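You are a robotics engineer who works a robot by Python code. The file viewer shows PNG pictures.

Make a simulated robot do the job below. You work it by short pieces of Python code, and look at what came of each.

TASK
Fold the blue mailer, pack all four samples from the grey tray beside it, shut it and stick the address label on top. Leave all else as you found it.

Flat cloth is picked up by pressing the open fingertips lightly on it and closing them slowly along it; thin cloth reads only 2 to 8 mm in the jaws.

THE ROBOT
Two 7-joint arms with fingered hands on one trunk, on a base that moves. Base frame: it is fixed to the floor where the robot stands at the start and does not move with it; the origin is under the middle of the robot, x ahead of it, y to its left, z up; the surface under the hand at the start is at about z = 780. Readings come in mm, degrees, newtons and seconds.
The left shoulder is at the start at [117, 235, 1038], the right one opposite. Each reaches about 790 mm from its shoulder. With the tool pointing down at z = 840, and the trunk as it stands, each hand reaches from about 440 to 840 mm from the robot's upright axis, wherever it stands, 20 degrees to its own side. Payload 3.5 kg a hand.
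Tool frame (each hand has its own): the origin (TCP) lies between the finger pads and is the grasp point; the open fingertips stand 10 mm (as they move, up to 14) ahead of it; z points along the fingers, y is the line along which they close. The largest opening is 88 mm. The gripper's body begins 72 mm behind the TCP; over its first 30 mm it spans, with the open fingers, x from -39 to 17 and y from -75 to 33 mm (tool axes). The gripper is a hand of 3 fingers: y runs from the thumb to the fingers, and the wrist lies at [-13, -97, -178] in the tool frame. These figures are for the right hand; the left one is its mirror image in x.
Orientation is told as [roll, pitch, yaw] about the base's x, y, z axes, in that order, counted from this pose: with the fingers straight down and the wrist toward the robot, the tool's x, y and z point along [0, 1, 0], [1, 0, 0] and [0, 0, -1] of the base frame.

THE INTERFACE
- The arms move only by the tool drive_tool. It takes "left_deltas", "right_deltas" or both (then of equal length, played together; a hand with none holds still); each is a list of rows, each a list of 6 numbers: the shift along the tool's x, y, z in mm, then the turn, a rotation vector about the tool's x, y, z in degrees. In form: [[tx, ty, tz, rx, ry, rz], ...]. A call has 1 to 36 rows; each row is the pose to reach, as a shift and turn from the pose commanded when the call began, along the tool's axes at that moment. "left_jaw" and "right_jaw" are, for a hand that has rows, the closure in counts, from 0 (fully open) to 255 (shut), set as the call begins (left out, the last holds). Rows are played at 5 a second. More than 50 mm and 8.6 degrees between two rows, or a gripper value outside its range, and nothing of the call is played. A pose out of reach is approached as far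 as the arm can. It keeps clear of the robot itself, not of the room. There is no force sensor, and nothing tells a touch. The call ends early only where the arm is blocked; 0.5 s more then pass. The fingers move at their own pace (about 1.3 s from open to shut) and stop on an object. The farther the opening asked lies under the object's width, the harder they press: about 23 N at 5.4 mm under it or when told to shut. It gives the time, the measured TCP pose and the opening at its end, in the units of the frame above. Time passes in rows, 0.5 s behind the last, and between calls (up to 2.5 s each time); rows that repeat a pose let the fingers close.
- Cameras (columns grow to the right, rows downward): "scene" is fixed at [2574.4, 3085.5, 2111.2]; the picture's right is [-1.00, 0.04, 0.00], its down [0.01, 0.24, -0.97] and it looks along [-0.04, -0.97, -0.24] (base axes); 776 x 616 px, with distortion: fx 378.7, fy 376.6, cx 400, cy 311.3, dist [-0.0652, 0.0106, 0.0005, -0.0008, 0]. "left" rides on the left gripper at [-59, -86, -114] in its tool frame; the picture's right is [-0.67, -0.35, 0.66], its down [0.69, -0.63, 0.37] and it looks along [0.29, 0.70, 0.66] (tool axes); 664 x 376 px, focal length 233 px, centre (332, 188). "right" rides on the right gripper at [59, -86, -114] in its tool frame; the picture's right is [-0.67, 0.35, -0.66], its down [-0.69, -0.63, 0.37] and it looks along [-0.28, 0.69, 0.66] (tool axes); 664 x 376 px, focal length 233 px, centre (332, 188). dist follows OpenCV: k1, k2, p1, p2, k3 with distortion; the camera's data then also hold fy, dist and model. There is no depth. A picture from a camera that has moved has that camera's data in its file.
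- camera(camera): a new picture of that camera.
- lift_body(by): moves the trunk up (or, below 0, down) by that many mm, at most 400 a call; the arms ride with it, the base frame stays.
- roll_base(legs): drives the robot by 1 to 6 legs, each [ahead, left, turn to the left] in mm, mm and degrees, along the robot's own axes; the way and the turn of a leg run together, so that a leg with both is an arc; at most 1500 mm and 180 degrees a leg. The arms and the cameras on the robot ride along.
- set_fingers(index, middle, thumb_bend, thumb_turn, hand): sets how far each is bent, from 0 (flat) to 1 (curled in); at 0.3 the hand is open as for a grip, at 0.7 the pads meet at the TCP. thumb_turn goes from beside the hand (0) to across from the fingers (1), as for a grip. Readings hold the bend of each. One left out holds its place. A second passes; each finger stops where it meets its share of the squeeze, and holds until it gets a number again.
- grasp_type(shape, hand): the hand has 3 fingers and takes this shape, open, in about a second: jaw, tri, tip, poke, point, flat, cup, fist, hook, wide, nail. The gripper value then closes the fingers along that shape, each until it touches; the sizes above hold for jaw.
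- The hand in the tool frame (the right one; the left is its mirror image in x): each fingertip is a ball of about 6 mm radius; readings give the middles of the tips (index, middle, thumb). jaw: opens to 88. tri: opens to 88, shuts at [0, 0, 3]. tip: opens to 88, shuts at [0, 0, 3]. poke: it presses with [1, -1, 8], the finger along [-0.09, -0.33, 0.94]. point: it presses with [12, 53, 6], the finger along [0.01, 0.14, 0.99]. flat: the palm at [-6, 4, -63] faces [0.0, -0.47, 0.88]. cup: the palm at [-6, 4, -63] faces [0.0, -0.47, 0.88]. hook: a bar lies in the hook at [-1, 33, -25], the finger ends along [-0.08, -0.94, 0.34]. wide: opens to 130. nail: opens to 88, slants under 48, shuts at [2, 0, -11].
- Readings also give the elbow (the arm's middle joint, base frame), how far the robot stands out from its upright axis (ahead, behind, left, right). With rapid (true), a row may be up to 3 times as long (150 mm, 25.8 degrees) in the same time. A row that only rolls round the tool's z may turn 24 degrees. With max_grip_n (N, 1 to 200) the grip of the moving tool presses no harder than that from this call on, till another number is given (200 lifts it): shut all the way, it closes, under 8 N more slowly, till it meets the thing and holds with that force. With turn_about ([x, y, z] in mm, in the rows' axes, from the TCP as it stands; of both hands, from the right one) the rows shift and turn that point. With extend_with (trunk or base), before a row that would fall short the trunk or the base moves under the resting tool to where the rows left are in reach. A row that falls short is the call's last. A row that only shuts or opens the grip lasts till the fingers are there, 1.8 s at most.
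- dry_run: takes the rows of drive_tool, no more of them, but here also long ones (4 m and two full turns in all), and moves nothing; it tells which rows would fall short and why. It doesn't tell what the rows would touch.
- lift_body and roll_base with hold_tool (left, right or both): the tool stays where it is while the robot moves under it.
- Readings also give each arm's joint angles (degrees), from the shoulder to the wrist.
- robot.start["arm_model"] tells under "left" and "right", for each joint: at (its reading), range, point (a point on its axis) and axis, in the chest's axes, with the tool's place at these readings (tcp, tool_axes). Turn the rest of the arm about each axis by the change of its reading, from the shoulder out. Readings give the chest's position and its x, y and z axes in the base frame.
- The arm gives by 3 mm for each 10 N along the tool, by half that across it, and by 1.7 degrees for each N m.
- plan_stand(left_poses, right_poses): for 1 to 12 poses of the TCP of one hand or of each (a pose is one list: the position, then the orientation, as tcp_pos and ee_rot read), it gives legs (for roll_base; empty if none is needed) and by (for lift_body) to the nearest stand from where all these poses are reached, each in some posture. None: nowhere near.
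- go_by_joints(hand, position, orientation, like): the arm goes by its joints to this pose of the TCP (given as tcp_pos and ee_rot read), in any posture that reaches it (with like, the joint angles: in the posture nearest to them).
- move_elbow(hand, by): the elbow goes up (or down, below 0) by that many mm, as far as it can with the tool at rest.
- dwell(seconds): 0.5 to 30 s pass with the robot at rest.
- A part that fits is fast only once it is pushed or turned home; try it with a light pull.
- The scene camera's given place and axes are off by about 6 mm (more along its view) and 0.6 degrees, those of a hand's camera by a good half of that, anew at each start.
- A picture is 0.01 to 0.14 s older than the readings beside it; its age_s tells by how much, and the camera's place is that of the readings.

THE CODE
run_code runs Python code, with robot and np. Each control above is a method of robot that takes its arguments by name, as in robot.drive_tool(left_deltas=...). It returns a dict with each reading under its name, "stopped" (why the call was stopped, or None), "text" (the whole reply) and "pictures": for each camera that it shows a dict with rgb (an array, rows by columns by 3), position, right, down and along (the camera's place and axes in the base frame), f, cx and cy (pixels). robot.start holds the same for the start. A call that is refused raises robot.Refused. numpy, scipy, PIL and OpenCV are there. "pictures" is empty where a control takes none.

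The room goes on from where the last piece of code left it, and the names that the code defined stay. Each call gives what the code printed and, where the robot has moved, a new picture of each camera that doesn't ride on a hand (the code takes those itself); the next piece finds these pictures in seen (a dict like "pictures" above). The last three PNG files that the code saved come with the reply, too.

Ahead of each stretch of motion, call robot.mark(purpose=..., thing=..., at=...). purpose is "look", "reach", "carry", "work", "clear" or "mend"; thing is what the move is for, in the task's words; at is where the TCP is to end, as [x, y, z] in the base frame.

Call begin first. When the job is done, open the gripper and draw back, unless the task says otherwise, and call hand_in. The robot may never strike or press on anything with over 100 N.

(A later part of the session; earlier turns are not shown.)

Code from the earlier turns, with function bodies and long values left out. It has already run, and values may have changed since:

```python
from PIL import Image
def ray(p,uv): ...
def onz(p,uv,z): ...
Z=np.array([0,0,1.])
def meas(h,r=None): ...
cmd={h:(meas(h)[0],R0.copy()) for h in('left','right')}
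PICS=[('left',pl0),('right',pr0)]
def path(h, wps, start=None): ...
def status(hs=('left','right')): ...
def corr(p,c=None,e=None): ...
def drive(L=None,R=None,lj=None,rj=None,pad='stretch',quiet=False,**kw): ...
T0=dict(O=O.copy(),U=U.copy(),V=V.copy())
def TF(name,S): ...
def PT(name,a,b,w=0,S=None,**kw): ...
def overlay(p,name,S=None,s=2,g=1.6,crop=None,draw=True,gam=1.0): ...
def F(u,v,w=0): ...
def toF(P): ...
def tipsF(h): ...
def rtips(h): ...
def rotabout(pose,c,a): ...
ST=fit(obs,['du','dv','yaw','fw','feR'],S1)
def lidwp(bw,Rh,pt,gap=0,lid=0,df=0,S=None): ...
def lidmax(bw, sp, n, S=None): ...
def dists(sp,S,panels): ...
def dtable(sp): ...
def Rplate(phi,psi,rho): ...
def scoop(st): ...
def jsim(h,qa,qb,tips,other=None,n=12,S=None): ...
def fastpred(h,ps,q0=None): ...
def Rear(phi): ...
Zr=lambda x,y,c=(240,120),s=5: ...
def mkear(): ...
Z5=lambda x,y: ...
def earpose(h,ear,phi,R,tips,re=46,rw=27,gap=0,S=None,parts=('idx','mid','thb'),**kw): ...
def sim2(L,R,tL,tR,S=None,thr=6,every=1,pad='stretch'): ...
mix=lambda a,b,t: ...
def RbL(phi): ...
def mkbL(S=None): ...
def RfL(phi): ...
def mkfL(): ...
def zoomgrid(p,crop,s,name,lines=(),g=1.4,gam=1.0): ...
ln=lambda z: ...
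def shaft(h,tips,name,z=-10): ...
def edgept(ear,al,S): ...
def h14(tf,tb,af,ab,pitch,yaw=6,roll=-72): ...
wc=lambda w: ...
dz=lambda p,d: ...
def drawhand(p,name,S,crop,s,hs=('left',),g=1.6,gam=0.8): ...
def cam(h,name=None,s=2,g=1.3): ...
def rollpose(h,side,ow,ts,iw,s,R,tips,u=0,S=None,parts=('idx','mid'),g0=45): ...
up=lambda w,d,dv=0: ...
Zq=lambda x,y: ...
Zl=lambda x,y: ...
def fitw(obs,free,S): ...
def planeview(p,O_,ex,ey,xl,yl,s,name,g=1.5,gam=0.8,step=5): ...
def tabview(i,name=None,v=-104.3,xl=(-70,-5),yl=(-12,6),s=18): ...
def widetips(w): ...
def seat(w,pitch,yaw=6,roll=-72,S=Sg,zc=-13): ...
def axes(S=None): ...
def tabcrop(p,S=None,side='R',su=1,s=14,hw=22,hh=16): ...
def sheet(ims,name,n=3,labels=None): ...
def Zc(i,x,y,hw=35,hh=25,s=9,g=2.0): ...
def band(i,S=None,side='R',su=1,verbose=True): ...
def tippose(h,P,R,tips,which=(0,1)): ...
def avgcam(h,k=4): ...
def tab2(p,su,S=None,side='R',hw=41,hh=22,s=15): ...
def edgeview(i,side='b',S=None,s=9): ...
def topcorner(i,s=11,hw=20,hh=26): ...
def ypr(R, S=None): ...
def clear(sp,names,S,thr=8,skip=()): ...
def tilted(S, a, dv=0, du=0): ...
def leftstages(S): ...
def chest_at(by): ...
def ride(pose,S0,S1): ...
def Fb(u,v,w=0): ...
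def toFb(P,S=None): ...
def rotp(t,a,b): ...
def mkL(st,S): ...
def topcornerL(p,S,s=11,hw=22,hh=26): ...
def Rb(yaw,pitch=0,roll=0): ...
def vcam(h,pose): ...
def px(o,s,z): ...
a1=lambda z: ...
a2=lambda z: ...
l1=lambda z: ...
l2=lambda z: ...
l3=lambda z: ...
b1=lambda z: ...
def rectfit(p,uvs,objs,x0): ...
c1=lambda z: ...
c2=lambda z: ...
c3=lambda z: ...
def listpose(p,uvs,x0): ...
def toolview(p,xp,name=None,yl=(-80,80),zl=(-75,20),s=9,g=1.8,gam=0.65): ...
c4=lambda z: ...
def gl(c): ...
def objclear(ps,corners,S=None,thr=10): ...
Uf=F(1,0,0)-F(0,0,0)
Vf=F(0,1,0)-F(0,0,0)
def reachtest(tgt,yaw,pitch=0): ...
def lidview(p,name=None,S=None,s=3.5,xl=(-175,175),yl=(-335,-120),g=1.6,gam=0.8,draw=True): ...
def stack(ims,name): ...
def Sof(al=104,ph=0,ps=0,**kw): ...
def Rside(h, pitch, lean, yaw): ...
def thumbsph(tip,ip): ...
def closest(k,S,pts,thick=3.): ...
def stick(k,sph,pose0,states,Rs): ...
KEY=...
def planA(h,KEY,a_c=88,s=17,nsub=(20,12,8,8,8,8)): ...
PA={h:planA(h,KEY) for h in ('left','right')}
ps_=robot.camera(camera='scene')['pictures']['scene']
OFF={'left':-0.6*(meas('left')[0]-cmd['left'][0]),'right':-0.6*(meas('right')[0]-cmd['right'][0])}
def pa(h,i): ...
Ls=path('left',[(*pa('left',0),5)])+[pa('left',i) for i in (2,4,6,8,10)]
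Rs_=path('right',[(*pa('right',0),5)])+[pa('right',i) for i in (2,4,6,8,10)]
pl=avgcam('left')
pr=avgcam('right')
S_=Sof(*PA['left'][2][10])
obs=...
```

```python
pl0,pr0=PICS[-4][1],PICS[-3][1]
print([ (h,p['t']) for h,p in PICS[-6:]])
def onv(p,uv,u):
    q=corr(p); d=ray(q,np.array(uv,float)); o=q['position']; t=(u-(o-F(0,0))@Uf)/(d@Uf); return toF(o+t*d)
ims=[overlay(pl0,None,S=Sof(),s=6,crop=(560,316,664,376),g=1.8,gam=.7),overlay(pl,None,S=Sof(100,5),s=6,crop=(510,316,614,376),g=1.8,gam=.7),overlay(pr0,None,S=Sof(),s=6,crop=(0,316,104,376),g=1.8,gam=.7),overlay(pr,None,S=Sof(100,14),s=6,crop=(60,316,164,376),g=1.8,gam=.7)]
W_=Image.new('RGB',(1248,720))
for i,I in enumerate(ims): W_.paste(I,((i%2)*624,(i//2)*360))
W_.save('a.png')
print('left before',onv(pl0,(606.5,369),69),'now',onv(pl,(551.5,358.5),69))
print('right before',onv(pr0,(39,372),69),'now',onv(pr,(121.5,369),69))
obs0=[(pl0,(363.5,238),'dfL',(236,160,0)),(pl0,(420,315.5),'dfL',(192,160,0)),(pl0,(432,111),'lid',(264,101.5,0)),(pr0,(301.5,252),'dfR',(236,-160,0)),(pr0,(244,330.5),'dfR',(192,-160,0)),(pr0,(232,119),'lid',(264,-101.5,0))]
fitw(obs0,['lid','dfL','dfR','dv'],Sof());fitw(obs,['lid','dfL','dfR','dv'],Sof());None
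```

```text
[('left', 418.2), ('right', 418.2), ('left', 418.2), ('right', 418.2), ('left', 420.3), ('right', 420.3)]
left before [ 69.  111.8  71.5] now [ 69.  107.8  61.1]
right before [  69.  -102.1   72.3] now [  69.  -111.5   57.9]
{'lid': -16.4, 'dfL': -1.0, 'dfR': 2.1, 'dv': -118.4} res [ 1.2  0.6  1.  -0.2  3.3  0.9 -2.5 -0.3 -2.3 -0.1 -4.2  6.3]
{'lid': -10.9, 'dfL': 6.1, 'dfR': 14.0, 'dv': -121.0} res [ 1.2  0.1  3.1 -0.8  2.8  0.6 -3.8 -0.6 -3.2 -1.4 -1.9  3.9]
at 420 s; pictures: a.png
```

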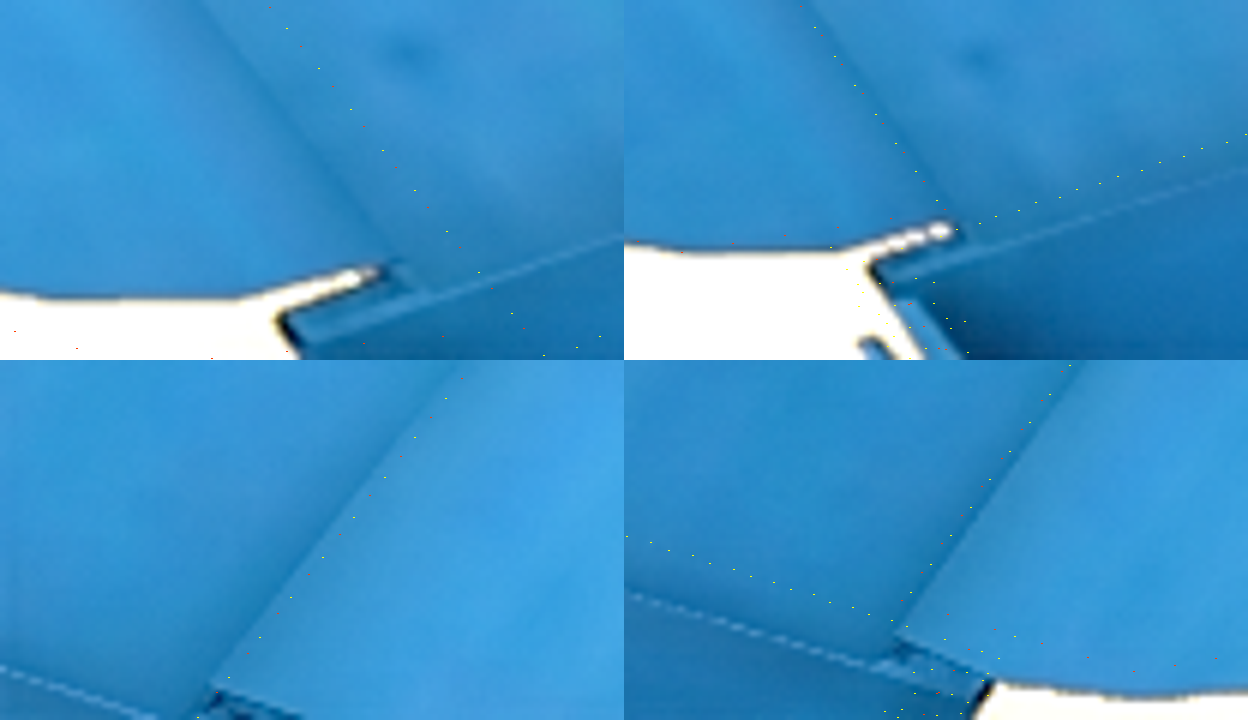

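```python
for nm,p,uv in (('L0',pl0,(624.2,361)),('L1',pl,(564.7,354.3)),('R0',pr0,(35.8,371)),('R1',pr,(106,362.7)),('Lc0',pl0,(606,368.5)),('Lc1',pl,(551,360))):
    q=corr(p); print(nm,toF(onz(q,np.array(uv)-.5,782+71)),'cam',toF(q['position']))
```

```text
L0 [ 69.9 104.7  71. ] cam [ -5.8 128.5 215.4]
L1 [ 63.4 102.   71. ] cam [-29.5 112.8 227.9]
R0 [  69.7 -100.5   71. ] cam [  -4.5 -124.   220.4]
R1 [  62.3 -103.2   71. ] cam [ -28.7 -110.1  231.2]
Lc0 [ 69.6 111.8  71. ] cam [ -5.8 128.5 215.4]
Lc1 [ 62.9 108.8  71. ] cam [-29.5 112.8 227.9]
at 420 s; pictures: none, as the robot has not moved
```

```python
def shiftST(du,dv,dyaw=0):
    global Uf,Vf
    d=du*Uf+dv*Vf; ST['du']+=float(d@T0['U']); ST['dv']+=float(d@T0['V']); ST['yaw']+=dyaw
    R_,_=TF('floor',ST); Uf=R_[:,0].copy(); Vf=R_[:,1].copy()
print('model hinge',toF(PT('lid',137,101.5,0,S=Sof())))
shiftST(-5.5,-0.6)
KEY[0]=(105,0,KEY[0][2]); KEY[1]=(105,50,KEY[1][2]); KEY[2]=(103,80,KEY[2][2])
for h in ('left','right'): PA[h]=planA(h,KEY,s=18)
SG={'left':1,'right':-1}
OFF={'left':np.array([-1.4,0.6,3.4])@np.stack([T0['U'],T0['V'],Z]),'right':np.array([1.0,-0.6,1.5])@np.stack([T0['U'],T0['V'],Z])}
def pa(h,i,sq=0): p_,R_=PA[h][0][i]; return (p_+OFF[h]-SG[h]*sq*Vf,R_)
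for h in SG: print(h,'now',toF(cmd[h][0]),[toF(pa(h,i,s_)[0]) for i,s_ in((5,-3),(0,-3),(0,3))])
robot.mark(purpose='mend',thing='dust flaps of the blue mailer',at=[float(x) for x in pa('right',0,3)[0]])
seq=[(6,-2),(3,-4),(0,-3),(0,0),(0,2.5)]
drive(L=[pa('left',*x) for x in seq],R=[pa('right',*x) for x in seq])
print(rtips('left')[2].round(1),rtips('right')[2].round(1)); print(tipsF('left')[2],tipsF('right')[2])
pl=avgcam('left');pr=avgcam('right')
S_=Sof(105,0)
drawhand(pl,'l.png',S_,(300,180,664,376),3.5,hs=('left',));drawhand(pr,'r.png',S_,(0,180,364,376),3.5,hs=('right',))
```

```text
model hinge [ 65.5 101.5  70.2]
left now [109.8 168.5 174.3] [array([118.5, 173. , 171.5]), array([131. , 173.1, 168.3]), array([131. , 167.1, 168.3])]
right now [ 111.8 -167.1  173.6] [array([ 121. , -173.1,  169.6]), array([ 133.5, -173.1,  166.4]), array([ 133.5, -167.1,  166.4])]
{"left joints allow a turn about the tool's z of": [20.0, -90.0], "right joints allow a turn about the tool's z of": [110.0, -180.0]}
t 421.9
left B [116.1  36.1 165.7] err(B) [ 1.1 -1.1 -2.6] aerr [ 0.   0.  -0.1] w 73.1 tips [[152.8, 31.3, 184.9], [152.4, 45.2, 185.4], [83.1, 36.2, 141.8]] q [90.0, 42.0, -44.0, 74.0, 47.0, -55.0, 64.0] elb [414.0, 327.0, 958.0]
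right B [  90.6 -296.8  166.5] err(B) [-0.3  0.3  0.1] aerr [ 0.1 -0.2  0.2] w 70.3 tips [[126.3, -296.3, 188.2], [123.5, -310.8, 183.8], [58.7, -291.1, 140.0]] q [68.0, 44.0, -17.0, 101.0, 38.0, -92.0, 79.0] elb [368.0, -383.0, 880.0]
[ -0.8 -40.7   1.6] [ -0.5 -41.7   4. ]
[99.3, 164.1, 141.8] [100.9, -164.2, 140.0]
at 422 s; pictures: scene, l.png, r.png
```

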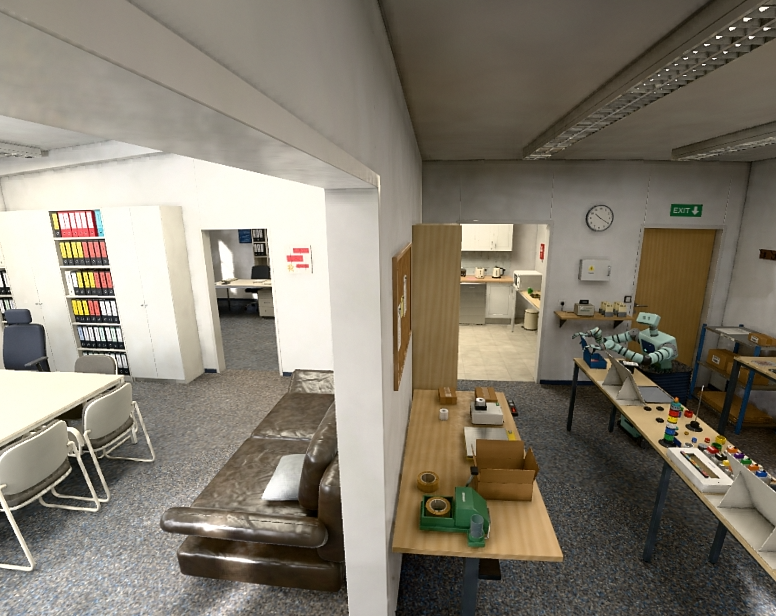

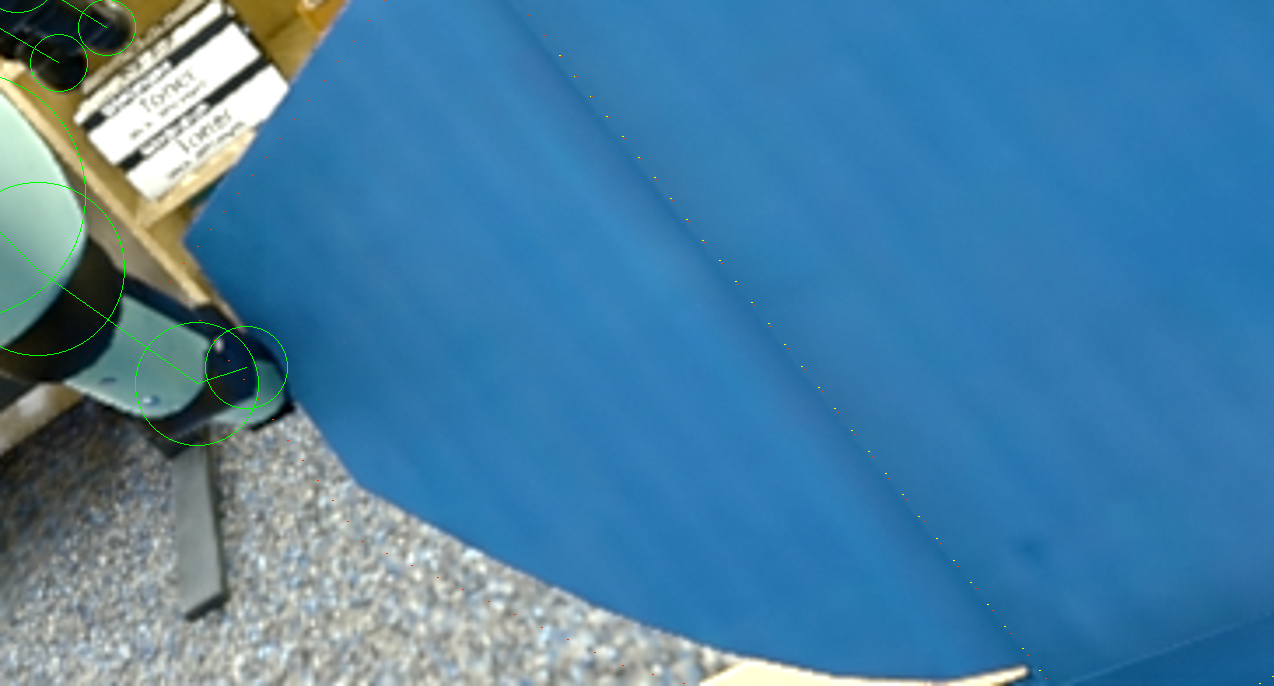

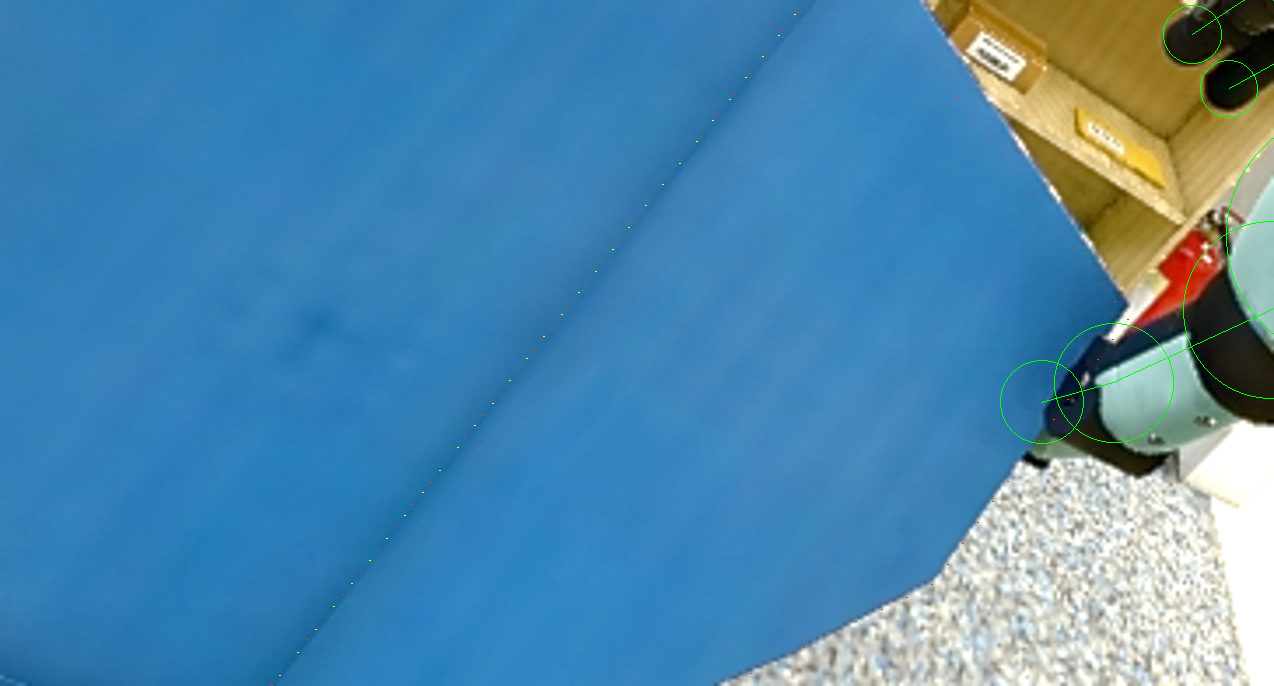

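```python
drawhand(pl,'l.png',S_,(0,0,664,376),2,hs=('left',));drawhand(pr,'r.png',S_,(0,0,664,376),2,hs=('right',))
print('L slit',toF(onz(corr(pl),np.array([300+1027/3.5-.5,180+670/3.5-.5]),853)))
```

```text
L slit [ 71.1 101.9  71. ]
at 422 s; pictures: l.png, r.png
```

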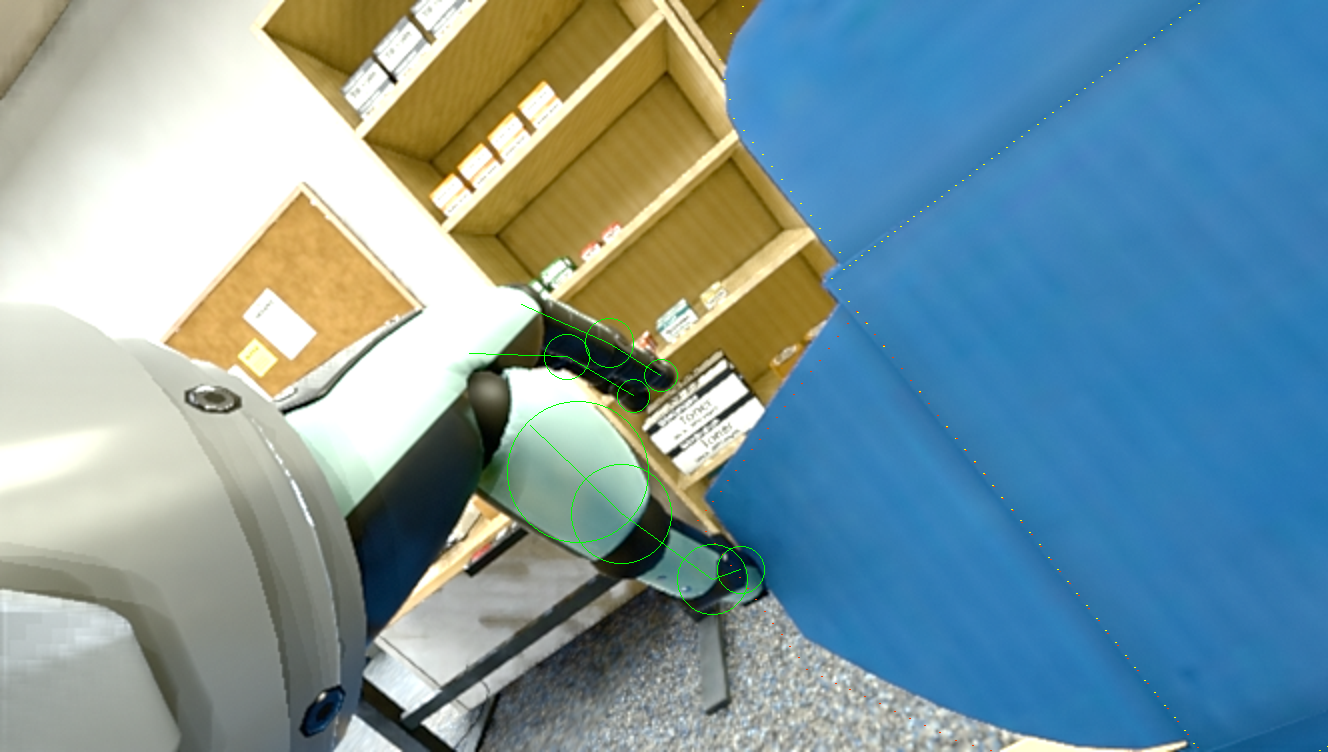

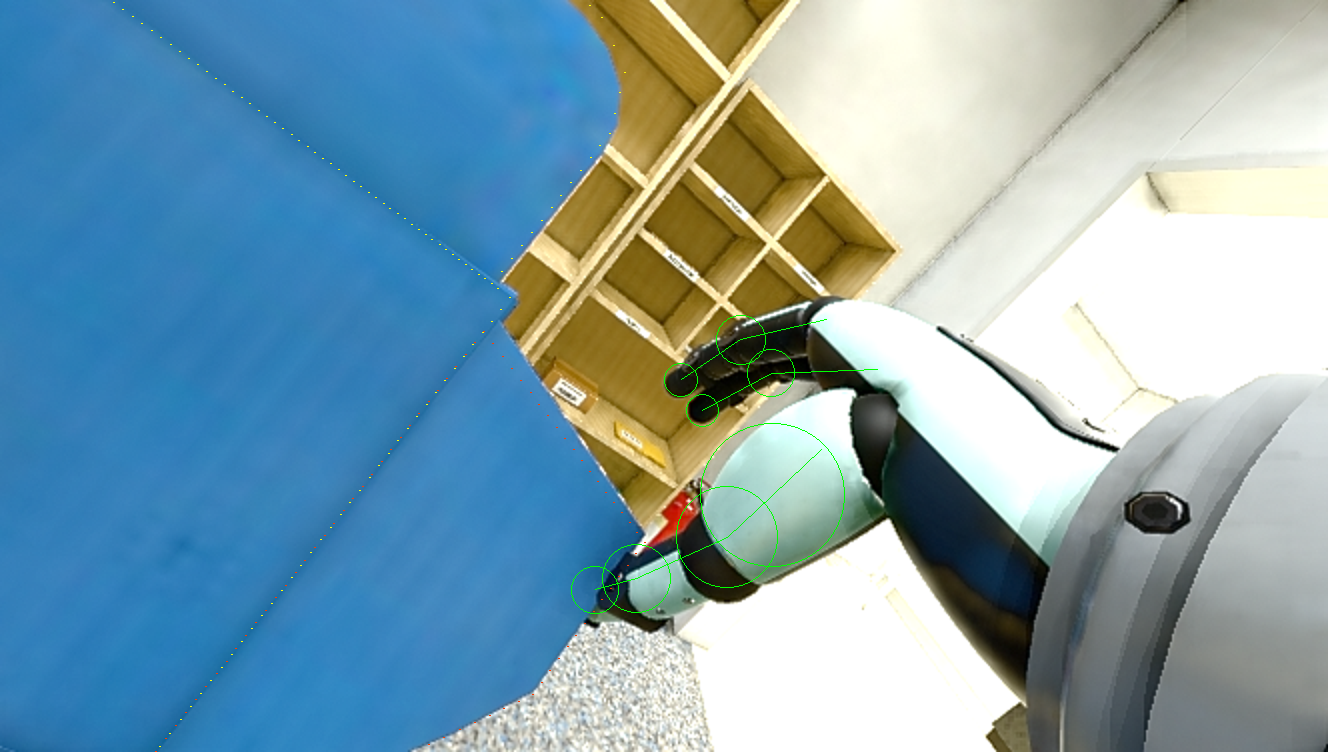

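```python
obs=[(pl,(352.5,248.3),'dfL',(236,160,0)),(pl,(401.7,317.5),'dfL',(192,160,0)),(pl,(411,139),'lid',(264,101.5,0)),(pl,(592.8,371),'lid',(136,103,0)),
(pr,(322.5,267),'dfR',(236,-160,0)),(pr,(266.5,345),'dfR',(192,-160,0)),(pr,(258.5,147),'lid',(264,-101.5,0))]
S1=fitw(obs,['lid','dfL','dfR','dv','du'],S_); print(ST['du'],ST['dv'])
S1=fitw(obs,['lid','dfL','dfR','dv','du','yaw'],S_)
# depth of the flap's free edge from its apparent length, each camera on its own
def edge3(p,a,b,L=44.,al=105):
    q=corr(p); d1,d2=ray(q,np.array(a,float)),ray(q,np.array(b,float)); e=np.cos(np.radians(al))*-Uf+np.sin(np.radians(al))*Z
    t=np.linalg.lstsq(np.c_[d1,-d2],L*e,rcond=None)[0]; return toF(q['position']+t[0]*d1),toF(q['position']+t[1]*d2)
print('L now',edge3(pl,(352.5,248.3),(401.7,317.5)),'before',edge3(pl0,(363.5,238),(420,315.5)))
print('R now',edge3(pr,(322.5,267),(266.5,345)),'before',edge3(pr0,(301.5,252),(244,330.5)))
print('model',toF(PT('dfL',236,160,0,S=S_)),toF(PT('dfL',192,160,0,S=S_)))
```

```text
{'lid': -17.8, 'dfL': -1.3, 'dfR': 10.8, 'dv': -120.4, 'du': -22.6} res [-1.2 -0.5 -0.8 -0.1  0.4 -0.9 -0.9  1.4  0.5 -0.7  0.7  0.5  0.8  0.7]
-28.86544555497361 -119.43414024945584
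{'lid': -17.7, 'dfL': -1.7, 'dfR': 11.8, 'dv': -120.7, 'du': -22.3, 'yaw': -4.4} res [-1.2 -0.4 -0.7 -0.1  0.3 -0.9 -0.8  1.4  0.6 -0.9  0.6  0.5  1.   0.3]
L now (array([101.7, 158.5, 164.4]), array([ 90. , 159.2, 122. ])) before (array([ 97.8, 161.1, 166.5]), array([ 86.3, 161.5, 124.1]))
R now (array([  90. , -158.4,  168.4]), array([  78.4, -158.9,  125.9])) before (array([  95.4, -158.9,  167.2]), array([  83.9, -159.1,  124.7]))
model [ 91.2 160.  165.8] [ 79.8 160.  123.3]
at 422 s; pictures: none, as the robot has not moved
```

```python
shiftST(5.6,-0.4)
KEY[0]=(104.5,0,KEY[0][2]); KEY[1]=(104.5,50,KEY[1][2]); KEY[2]=(102.5,80,KEY[2][2])
for h in ('left','right'): PA[h]=planA(h,KEY,s=18)
OFF['left']=np.array([-1.1,1.0,3.0])@np.stack([T0['U'],T0['V'],Z]); OFF['right']=np.array([0.5,-0.3,0.5])@np.stack([T0['U'],T0['V'],Z])
p0,R0_=cmd['left']
tgt=pa('left',0,2.0); tgt=(tgt[0]+2*Uf,tgt[1])
print(toF(p0),toF(tgt[0]),toF(cmd['right'][0]),[toF(pa('right',i,2.5)[0]) for i in (0,2,4)])
robot.mark(purpose='mend',thing='left dust flap of the blue mailer',at=[float(x) for x in tgt[0]])
drive(L=[(p0+8*Vf-1*Uf,R0_),(p0+9*Vf+2*Uf,R0_),(tgt[0]+7*Vf,tgt[1]),(tgt[0]+3*Vf,tgt[1]),tgt])
print(rtips('left')[2].round(1),rtips('right')[2].round(1)); print(tipsF('left')[2],tipsF('right')[2])
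pl=avgcam('left');pr=avgcam('right')
S_=Sof(104.5,0)
drawhand(pl,'l.png',S_,(0,0,664,376),2,hs=('left',));drawhand(pr,'r.png',S_,(0,0,664,376),2,hs=('right',))
```

```text
[125.4 168.  168.3] [132.5 168.5 168.1] [ 127.9 -167.2  166.4] [array([ 132.2, -167.4,  165.6]), array([ 127.2, -167.7,  166.8]), array([ 122.2, -167.5,  168. ])]
{"left joints allow a turn about the tool's z of": [20.0, -80.0]}
t 423.4
left B [122.3  37.6 165.7] err(B) [ 0.1  0.4 -2.4] aerr [ 0.   0.  -0.1] w 73.1 tips [[158.9, 32.7, 184.9], [158.5, 46.6, 185.4], [89.3, 39.1, 140.5]] q [91.0, 41.0, -44.0, 72.0, 47.0, -54.0, 62.0] elb [418.0, 322.0, 964.0]
[ -2.4 -41.4   2.4] [  0.2 -41.7   2.3]
[99.6, 167.9, 140.5] [94.1, -162.9, 141.3]
at 423 s; pictures: scene, l.png, r.png
```

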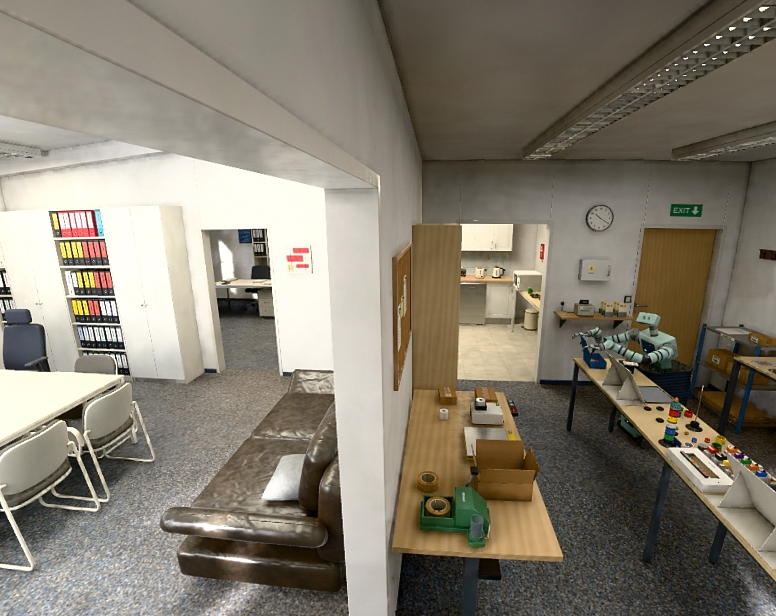

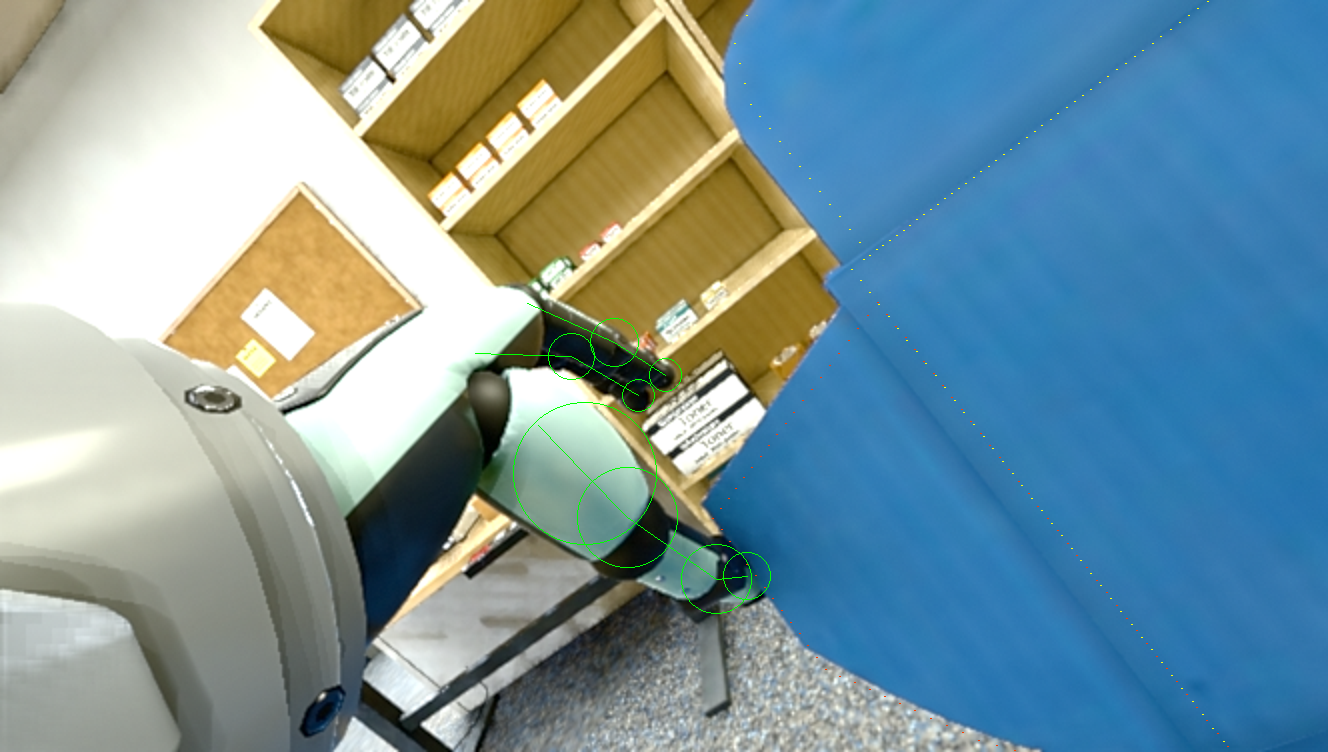

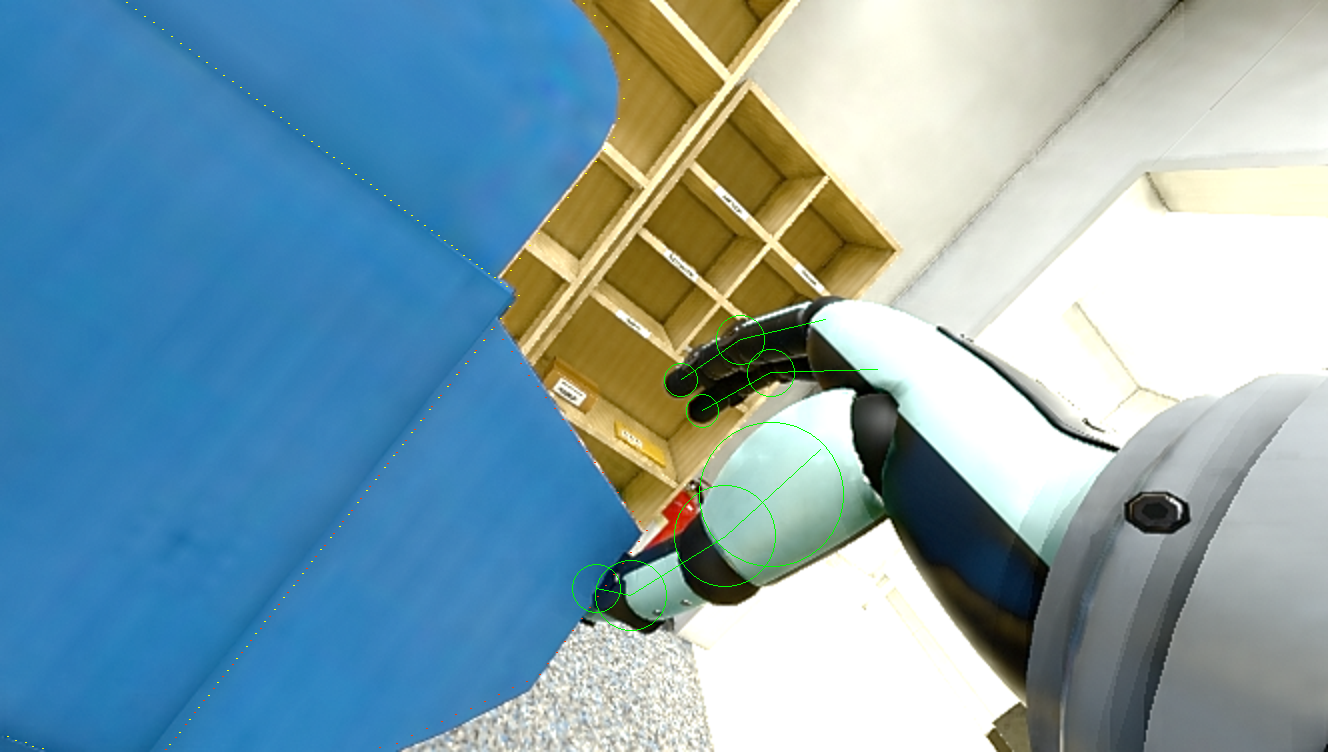

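```python
drawhand(pl,'l.png',S_,(320,220,440,340),8,hs=('left',),g=1.8,gam=0.7);drawhand(pr,'r.png',S_,(230,235,350,355),8,hs=('right',),g=1.8,gam=0.7)
obs=[(pl,(352,251.5),'dfL',(236,160,0)),(pl,(401.7,324),'dfL',(192,160,0)),(pl,(412.3,141.5),'lid',(264,101.5,0)),
(pr,(320.3,264.5),'dfR',(236,-160,0)),(pr,(264,345),'dfR',(192,-160,0)),(pr,(257.5,145.5),'lid',(264,-101.5,0))]
S1=fitw(obs,['lid','dfL','dfR','dv','du'],S_); print(ST['du'],ST['dv'])
S1=fitw(obs,['lid','dfL','dfR','dv'],S_)
print('L now',edge3(pl,(352,251.5),(401.7,324)))
print('R now',edge3(pr,(320.3,264.5),(264,345)))
print('model',toF(PT('dfL',236,160,0,S=S_)),toF(PT('dfL',192,160,0,S=S_)))
```

```text
{'lid': -17.3, 'dfL': -1.1, 'dfR': 16.2, 'dv': -117.8, 'du': -19.0} res [ 1.1  0.7  3.1 -0.2  2.9 -2.7 -1.3 -1.6 -2.8 -0.8 -1.3 -2.4]
-23.314825651335443 -120.27712226903623
{'lid': -18.7, 'dfL': -5.2, 'dfR': 12.0, 'dv': -117.1} res [ 3.3  1.5  4.4  0.6  4.3 -0.4 -2.3 -1.  -2.6 -0.4 -3.7 -1. ]
L now (array([ 98.6, 162.4, 166. ]), array([ 86.6, 163.9, 123.7]))
R now (array([  82.7, -155.1,  169.7]), array([  71. , -156.1,  127.4]))
model [ 90.3 160.  166. ] [ 79.3 160.  123.4]
at 423 s; pictures: l.png, r.png
```

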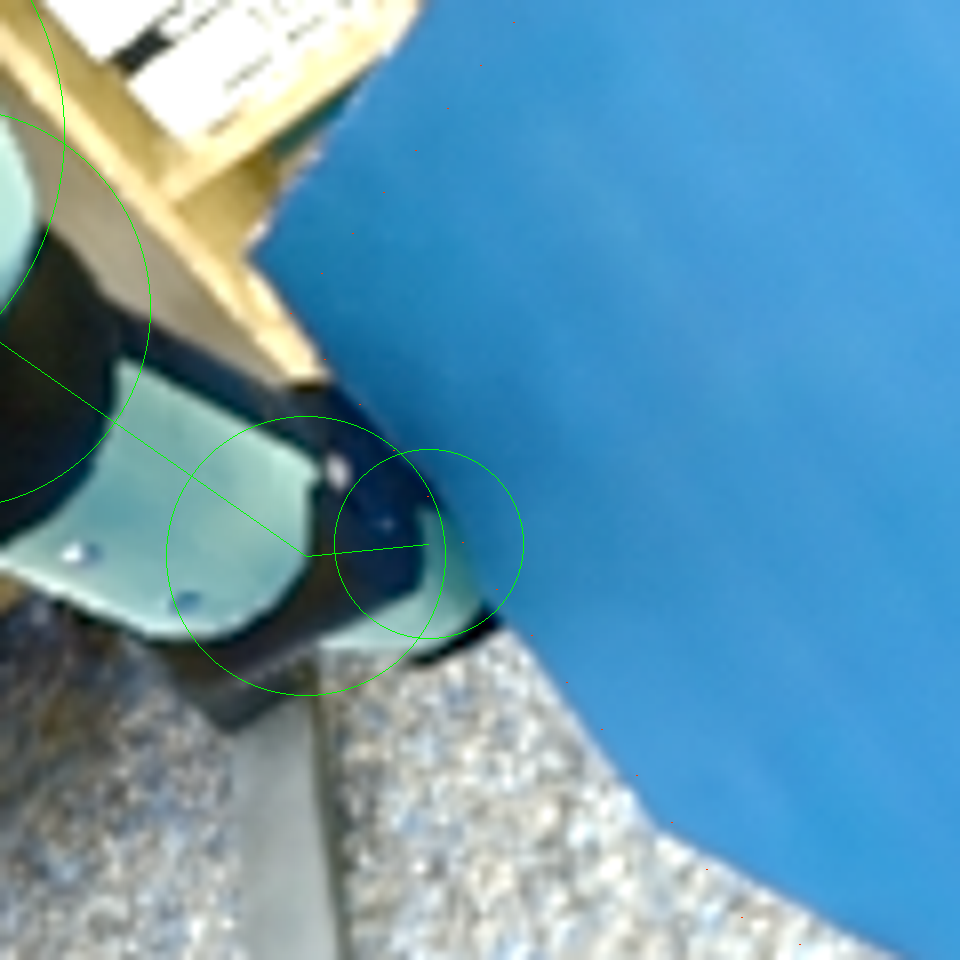

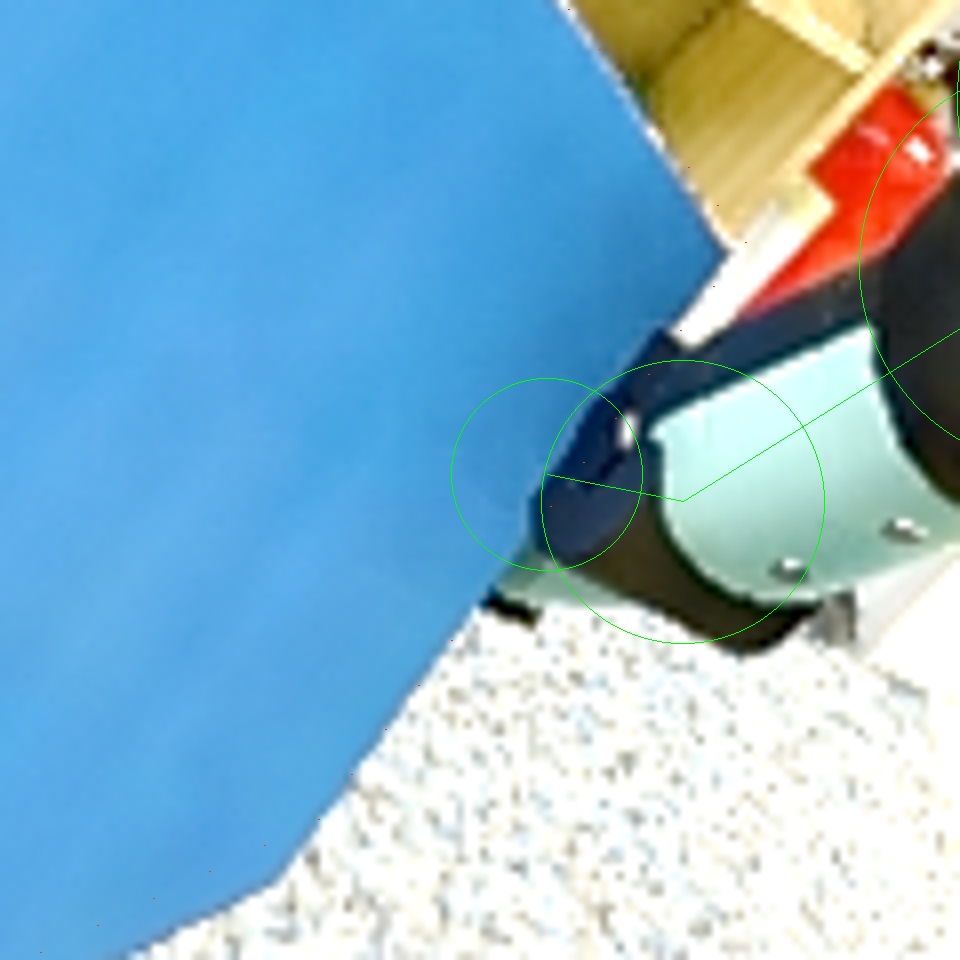

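```python
pL,RL=cmd['left']; pR,RR=cmd['right']
robot.mark(purpose='mend',thing='dust flaps of the blue mailer',at=[float(x) for x in pR-9*Vf+4*Uf])
drive(L=[(pL+5*Vf-1*Uf,RL),(pL+11*Vf,RL)],R=[(pR-5*Vf+2*Uf,RR),(pR-9*Vf+4*Uf,RR)])
print(rtips('left')[2].round(1),rtips('right')[2].round(1)); print(tipsF('left')[2],tipsF('right')[2])
pl=avgcam('left');pr=avgcam('right')
drawhand(pl,'l.png',S_,(0,0,664,376),2,hs=('left',));drawhand(pr,'r.png',S_,(0,0,664,376),2,hs=('right',))
```

```text
{"left joints allow a turn about the tool's z of": [20.0, -80.0], "right joints allow a turn about the tool's z of": [120.0, -170.0]}
t 424.5
left B [122.6  46.7 166.1] err(B) [-0.4 -1.4 -2. ] aerr [-0.1  0.1 -0.1] w 72.4 tips [[161.0, 40.9, 186.3], [158.9, 55.8, 185.7], [88.3, 45.2, 141.8]] q [91.0, 42.0, -44.0, 71.0, 48.0, -53.0, 61.0] elb [417.0, 330.0, 962.0]
right B [  91.3 -306.4  167.8] err(B) [-2.8  0.   1.4] aerr [ 0.2 -0.2  0.2] w 68.6 tips [[127.0, -305.9, 189.5], [124.2, -320.4, 185.1], [57.7, -300.3, 142.6]] q [68.0, 45.0, -16.0, 101.0, 38.0, -91.0, 79.0] elb [362.0, -386.0, 881.0]
[  0.8 -42.    1.5] [ -0.1 -42.4   1.9]
[98.2, 173.8, 141.8] [95.0, -173.0, 142.6]
at 424 s; pictures: scene, l.png, r.png
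```

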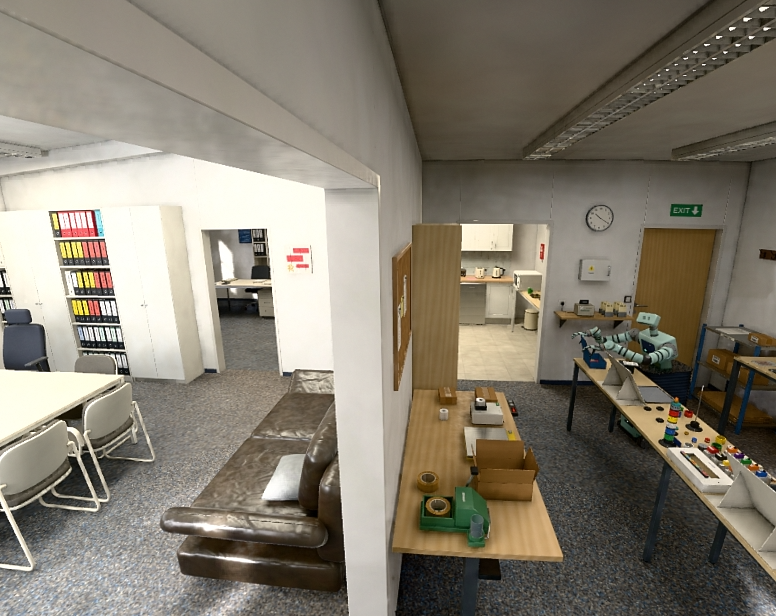

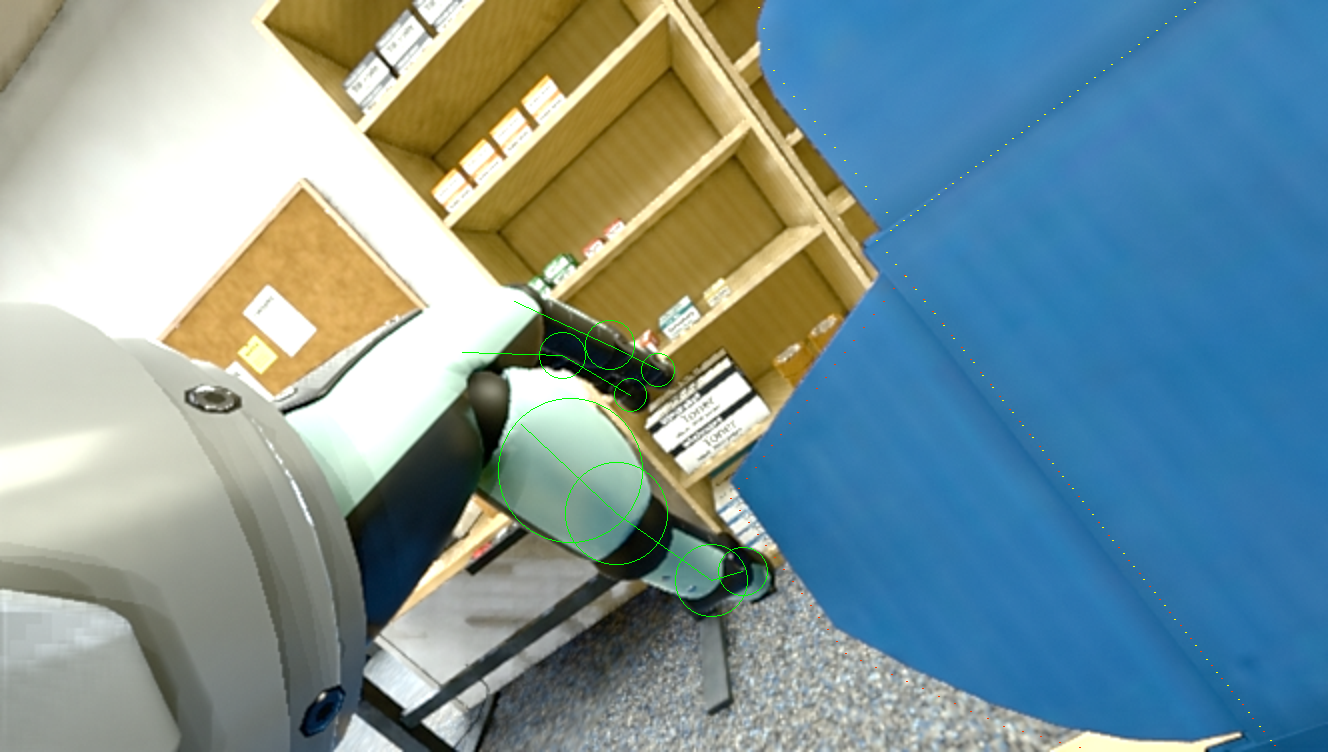

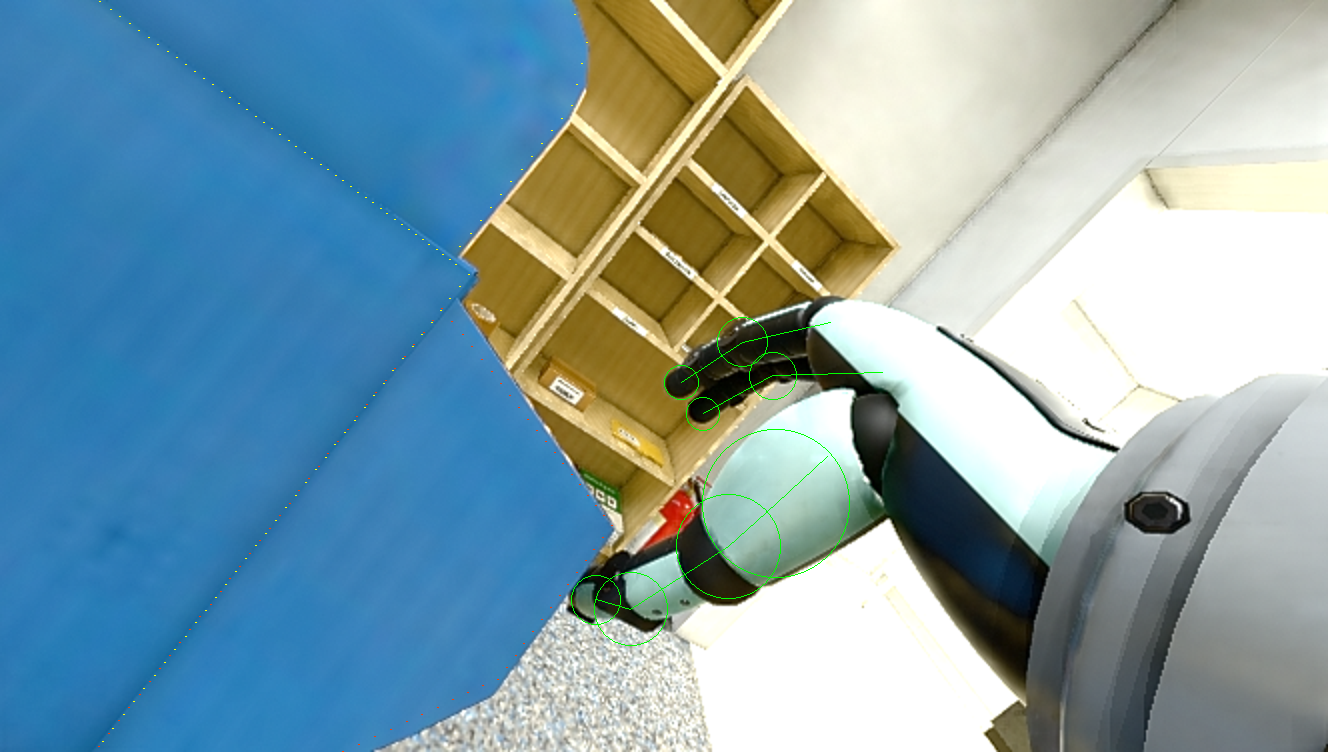

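```python
obs=[(pl,(366.3,241),'dfL',(236,160,0)),(pl,(416.7,312),'dfL',(192,160,0)),(pl,(431.5,121),'lid',(264,101.5,0)),(pl,(620,367.5),'lid',(136,103,0)),
(pr,(306,263.5),'dfR',(236,-160,0)),(pr,(246.3,347.5),'dfR',(192,-160,0)),(pr,(239,135.5),'lid',(264,-101.5,0))]
S1=fitw(obs,['lid','dfL','dfR','dv','du'],S_); print(ST['du'],ST['dv'])
S2=fitw(obs,['lid','dfL','dfR','dv','du','yaw'],S_)
print('L now',edge3(pl,(366.3,241),(416.7,312)))
print('R now',edge3(pr,(306,263.5),(246.3,347.5)))
for S in (S1,S2): print('model',toF(PT('dfL',236,160,0,S=S)),toF(PT('dfL',192,160,0,S=S)),toF(PT('dfR',236,-160,0,S=S)),toF(PT('dfR',192,-160,0,S=S)))
print('L slit',toF(onz(corr(pl),np.array([620,367.5]),853)))
```

```text
{'lid': -15.3, 'dfL': -1.9, 'dfR': 14.0, 'dv': -120.6, 'du': -17.3} res [-1.6 -1.   1.1  0.   0.5 -0.7  1.5 -1.1 -0.6 -0.1 -1.9 -1.1 -0.5 -0.4]
-23.314825651335443 -120.27712226903623
{'lid': -15.9, 'dfL': -0.7, 'dfR': 12.1, 'dv': -119.9, 'du': -18.0, 'yaw': -5.0} res [-1.6 -1.3  1.1  0.2  0.3 -0.5  1.2 -1.  -0.6  0.3 -1.6 -0.9 -0.9  0.5]
L now (array([102.2, 160.7, 162.9]), array([ 90.6, 161.6, 120.5]))
R now (array([  83.9, -157.9,  169.7]), array([  72.2, -158.7,  127.3]))
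model [ 99.7 160.2 165.2] [ 88.1 160.2 122.7] [  84.2 -157.8  169.4] [  72.5 -157.8  127. ]
model [ 99.8 160.1 165.2] [ 87.8 160.2 122.9] [  85.  -158.3  168.8] [  73.  -158.2  126.4]
L slit [ 70.3 104.2  71. ]
at 424 s; pictures: none, as the robot has not moved
```

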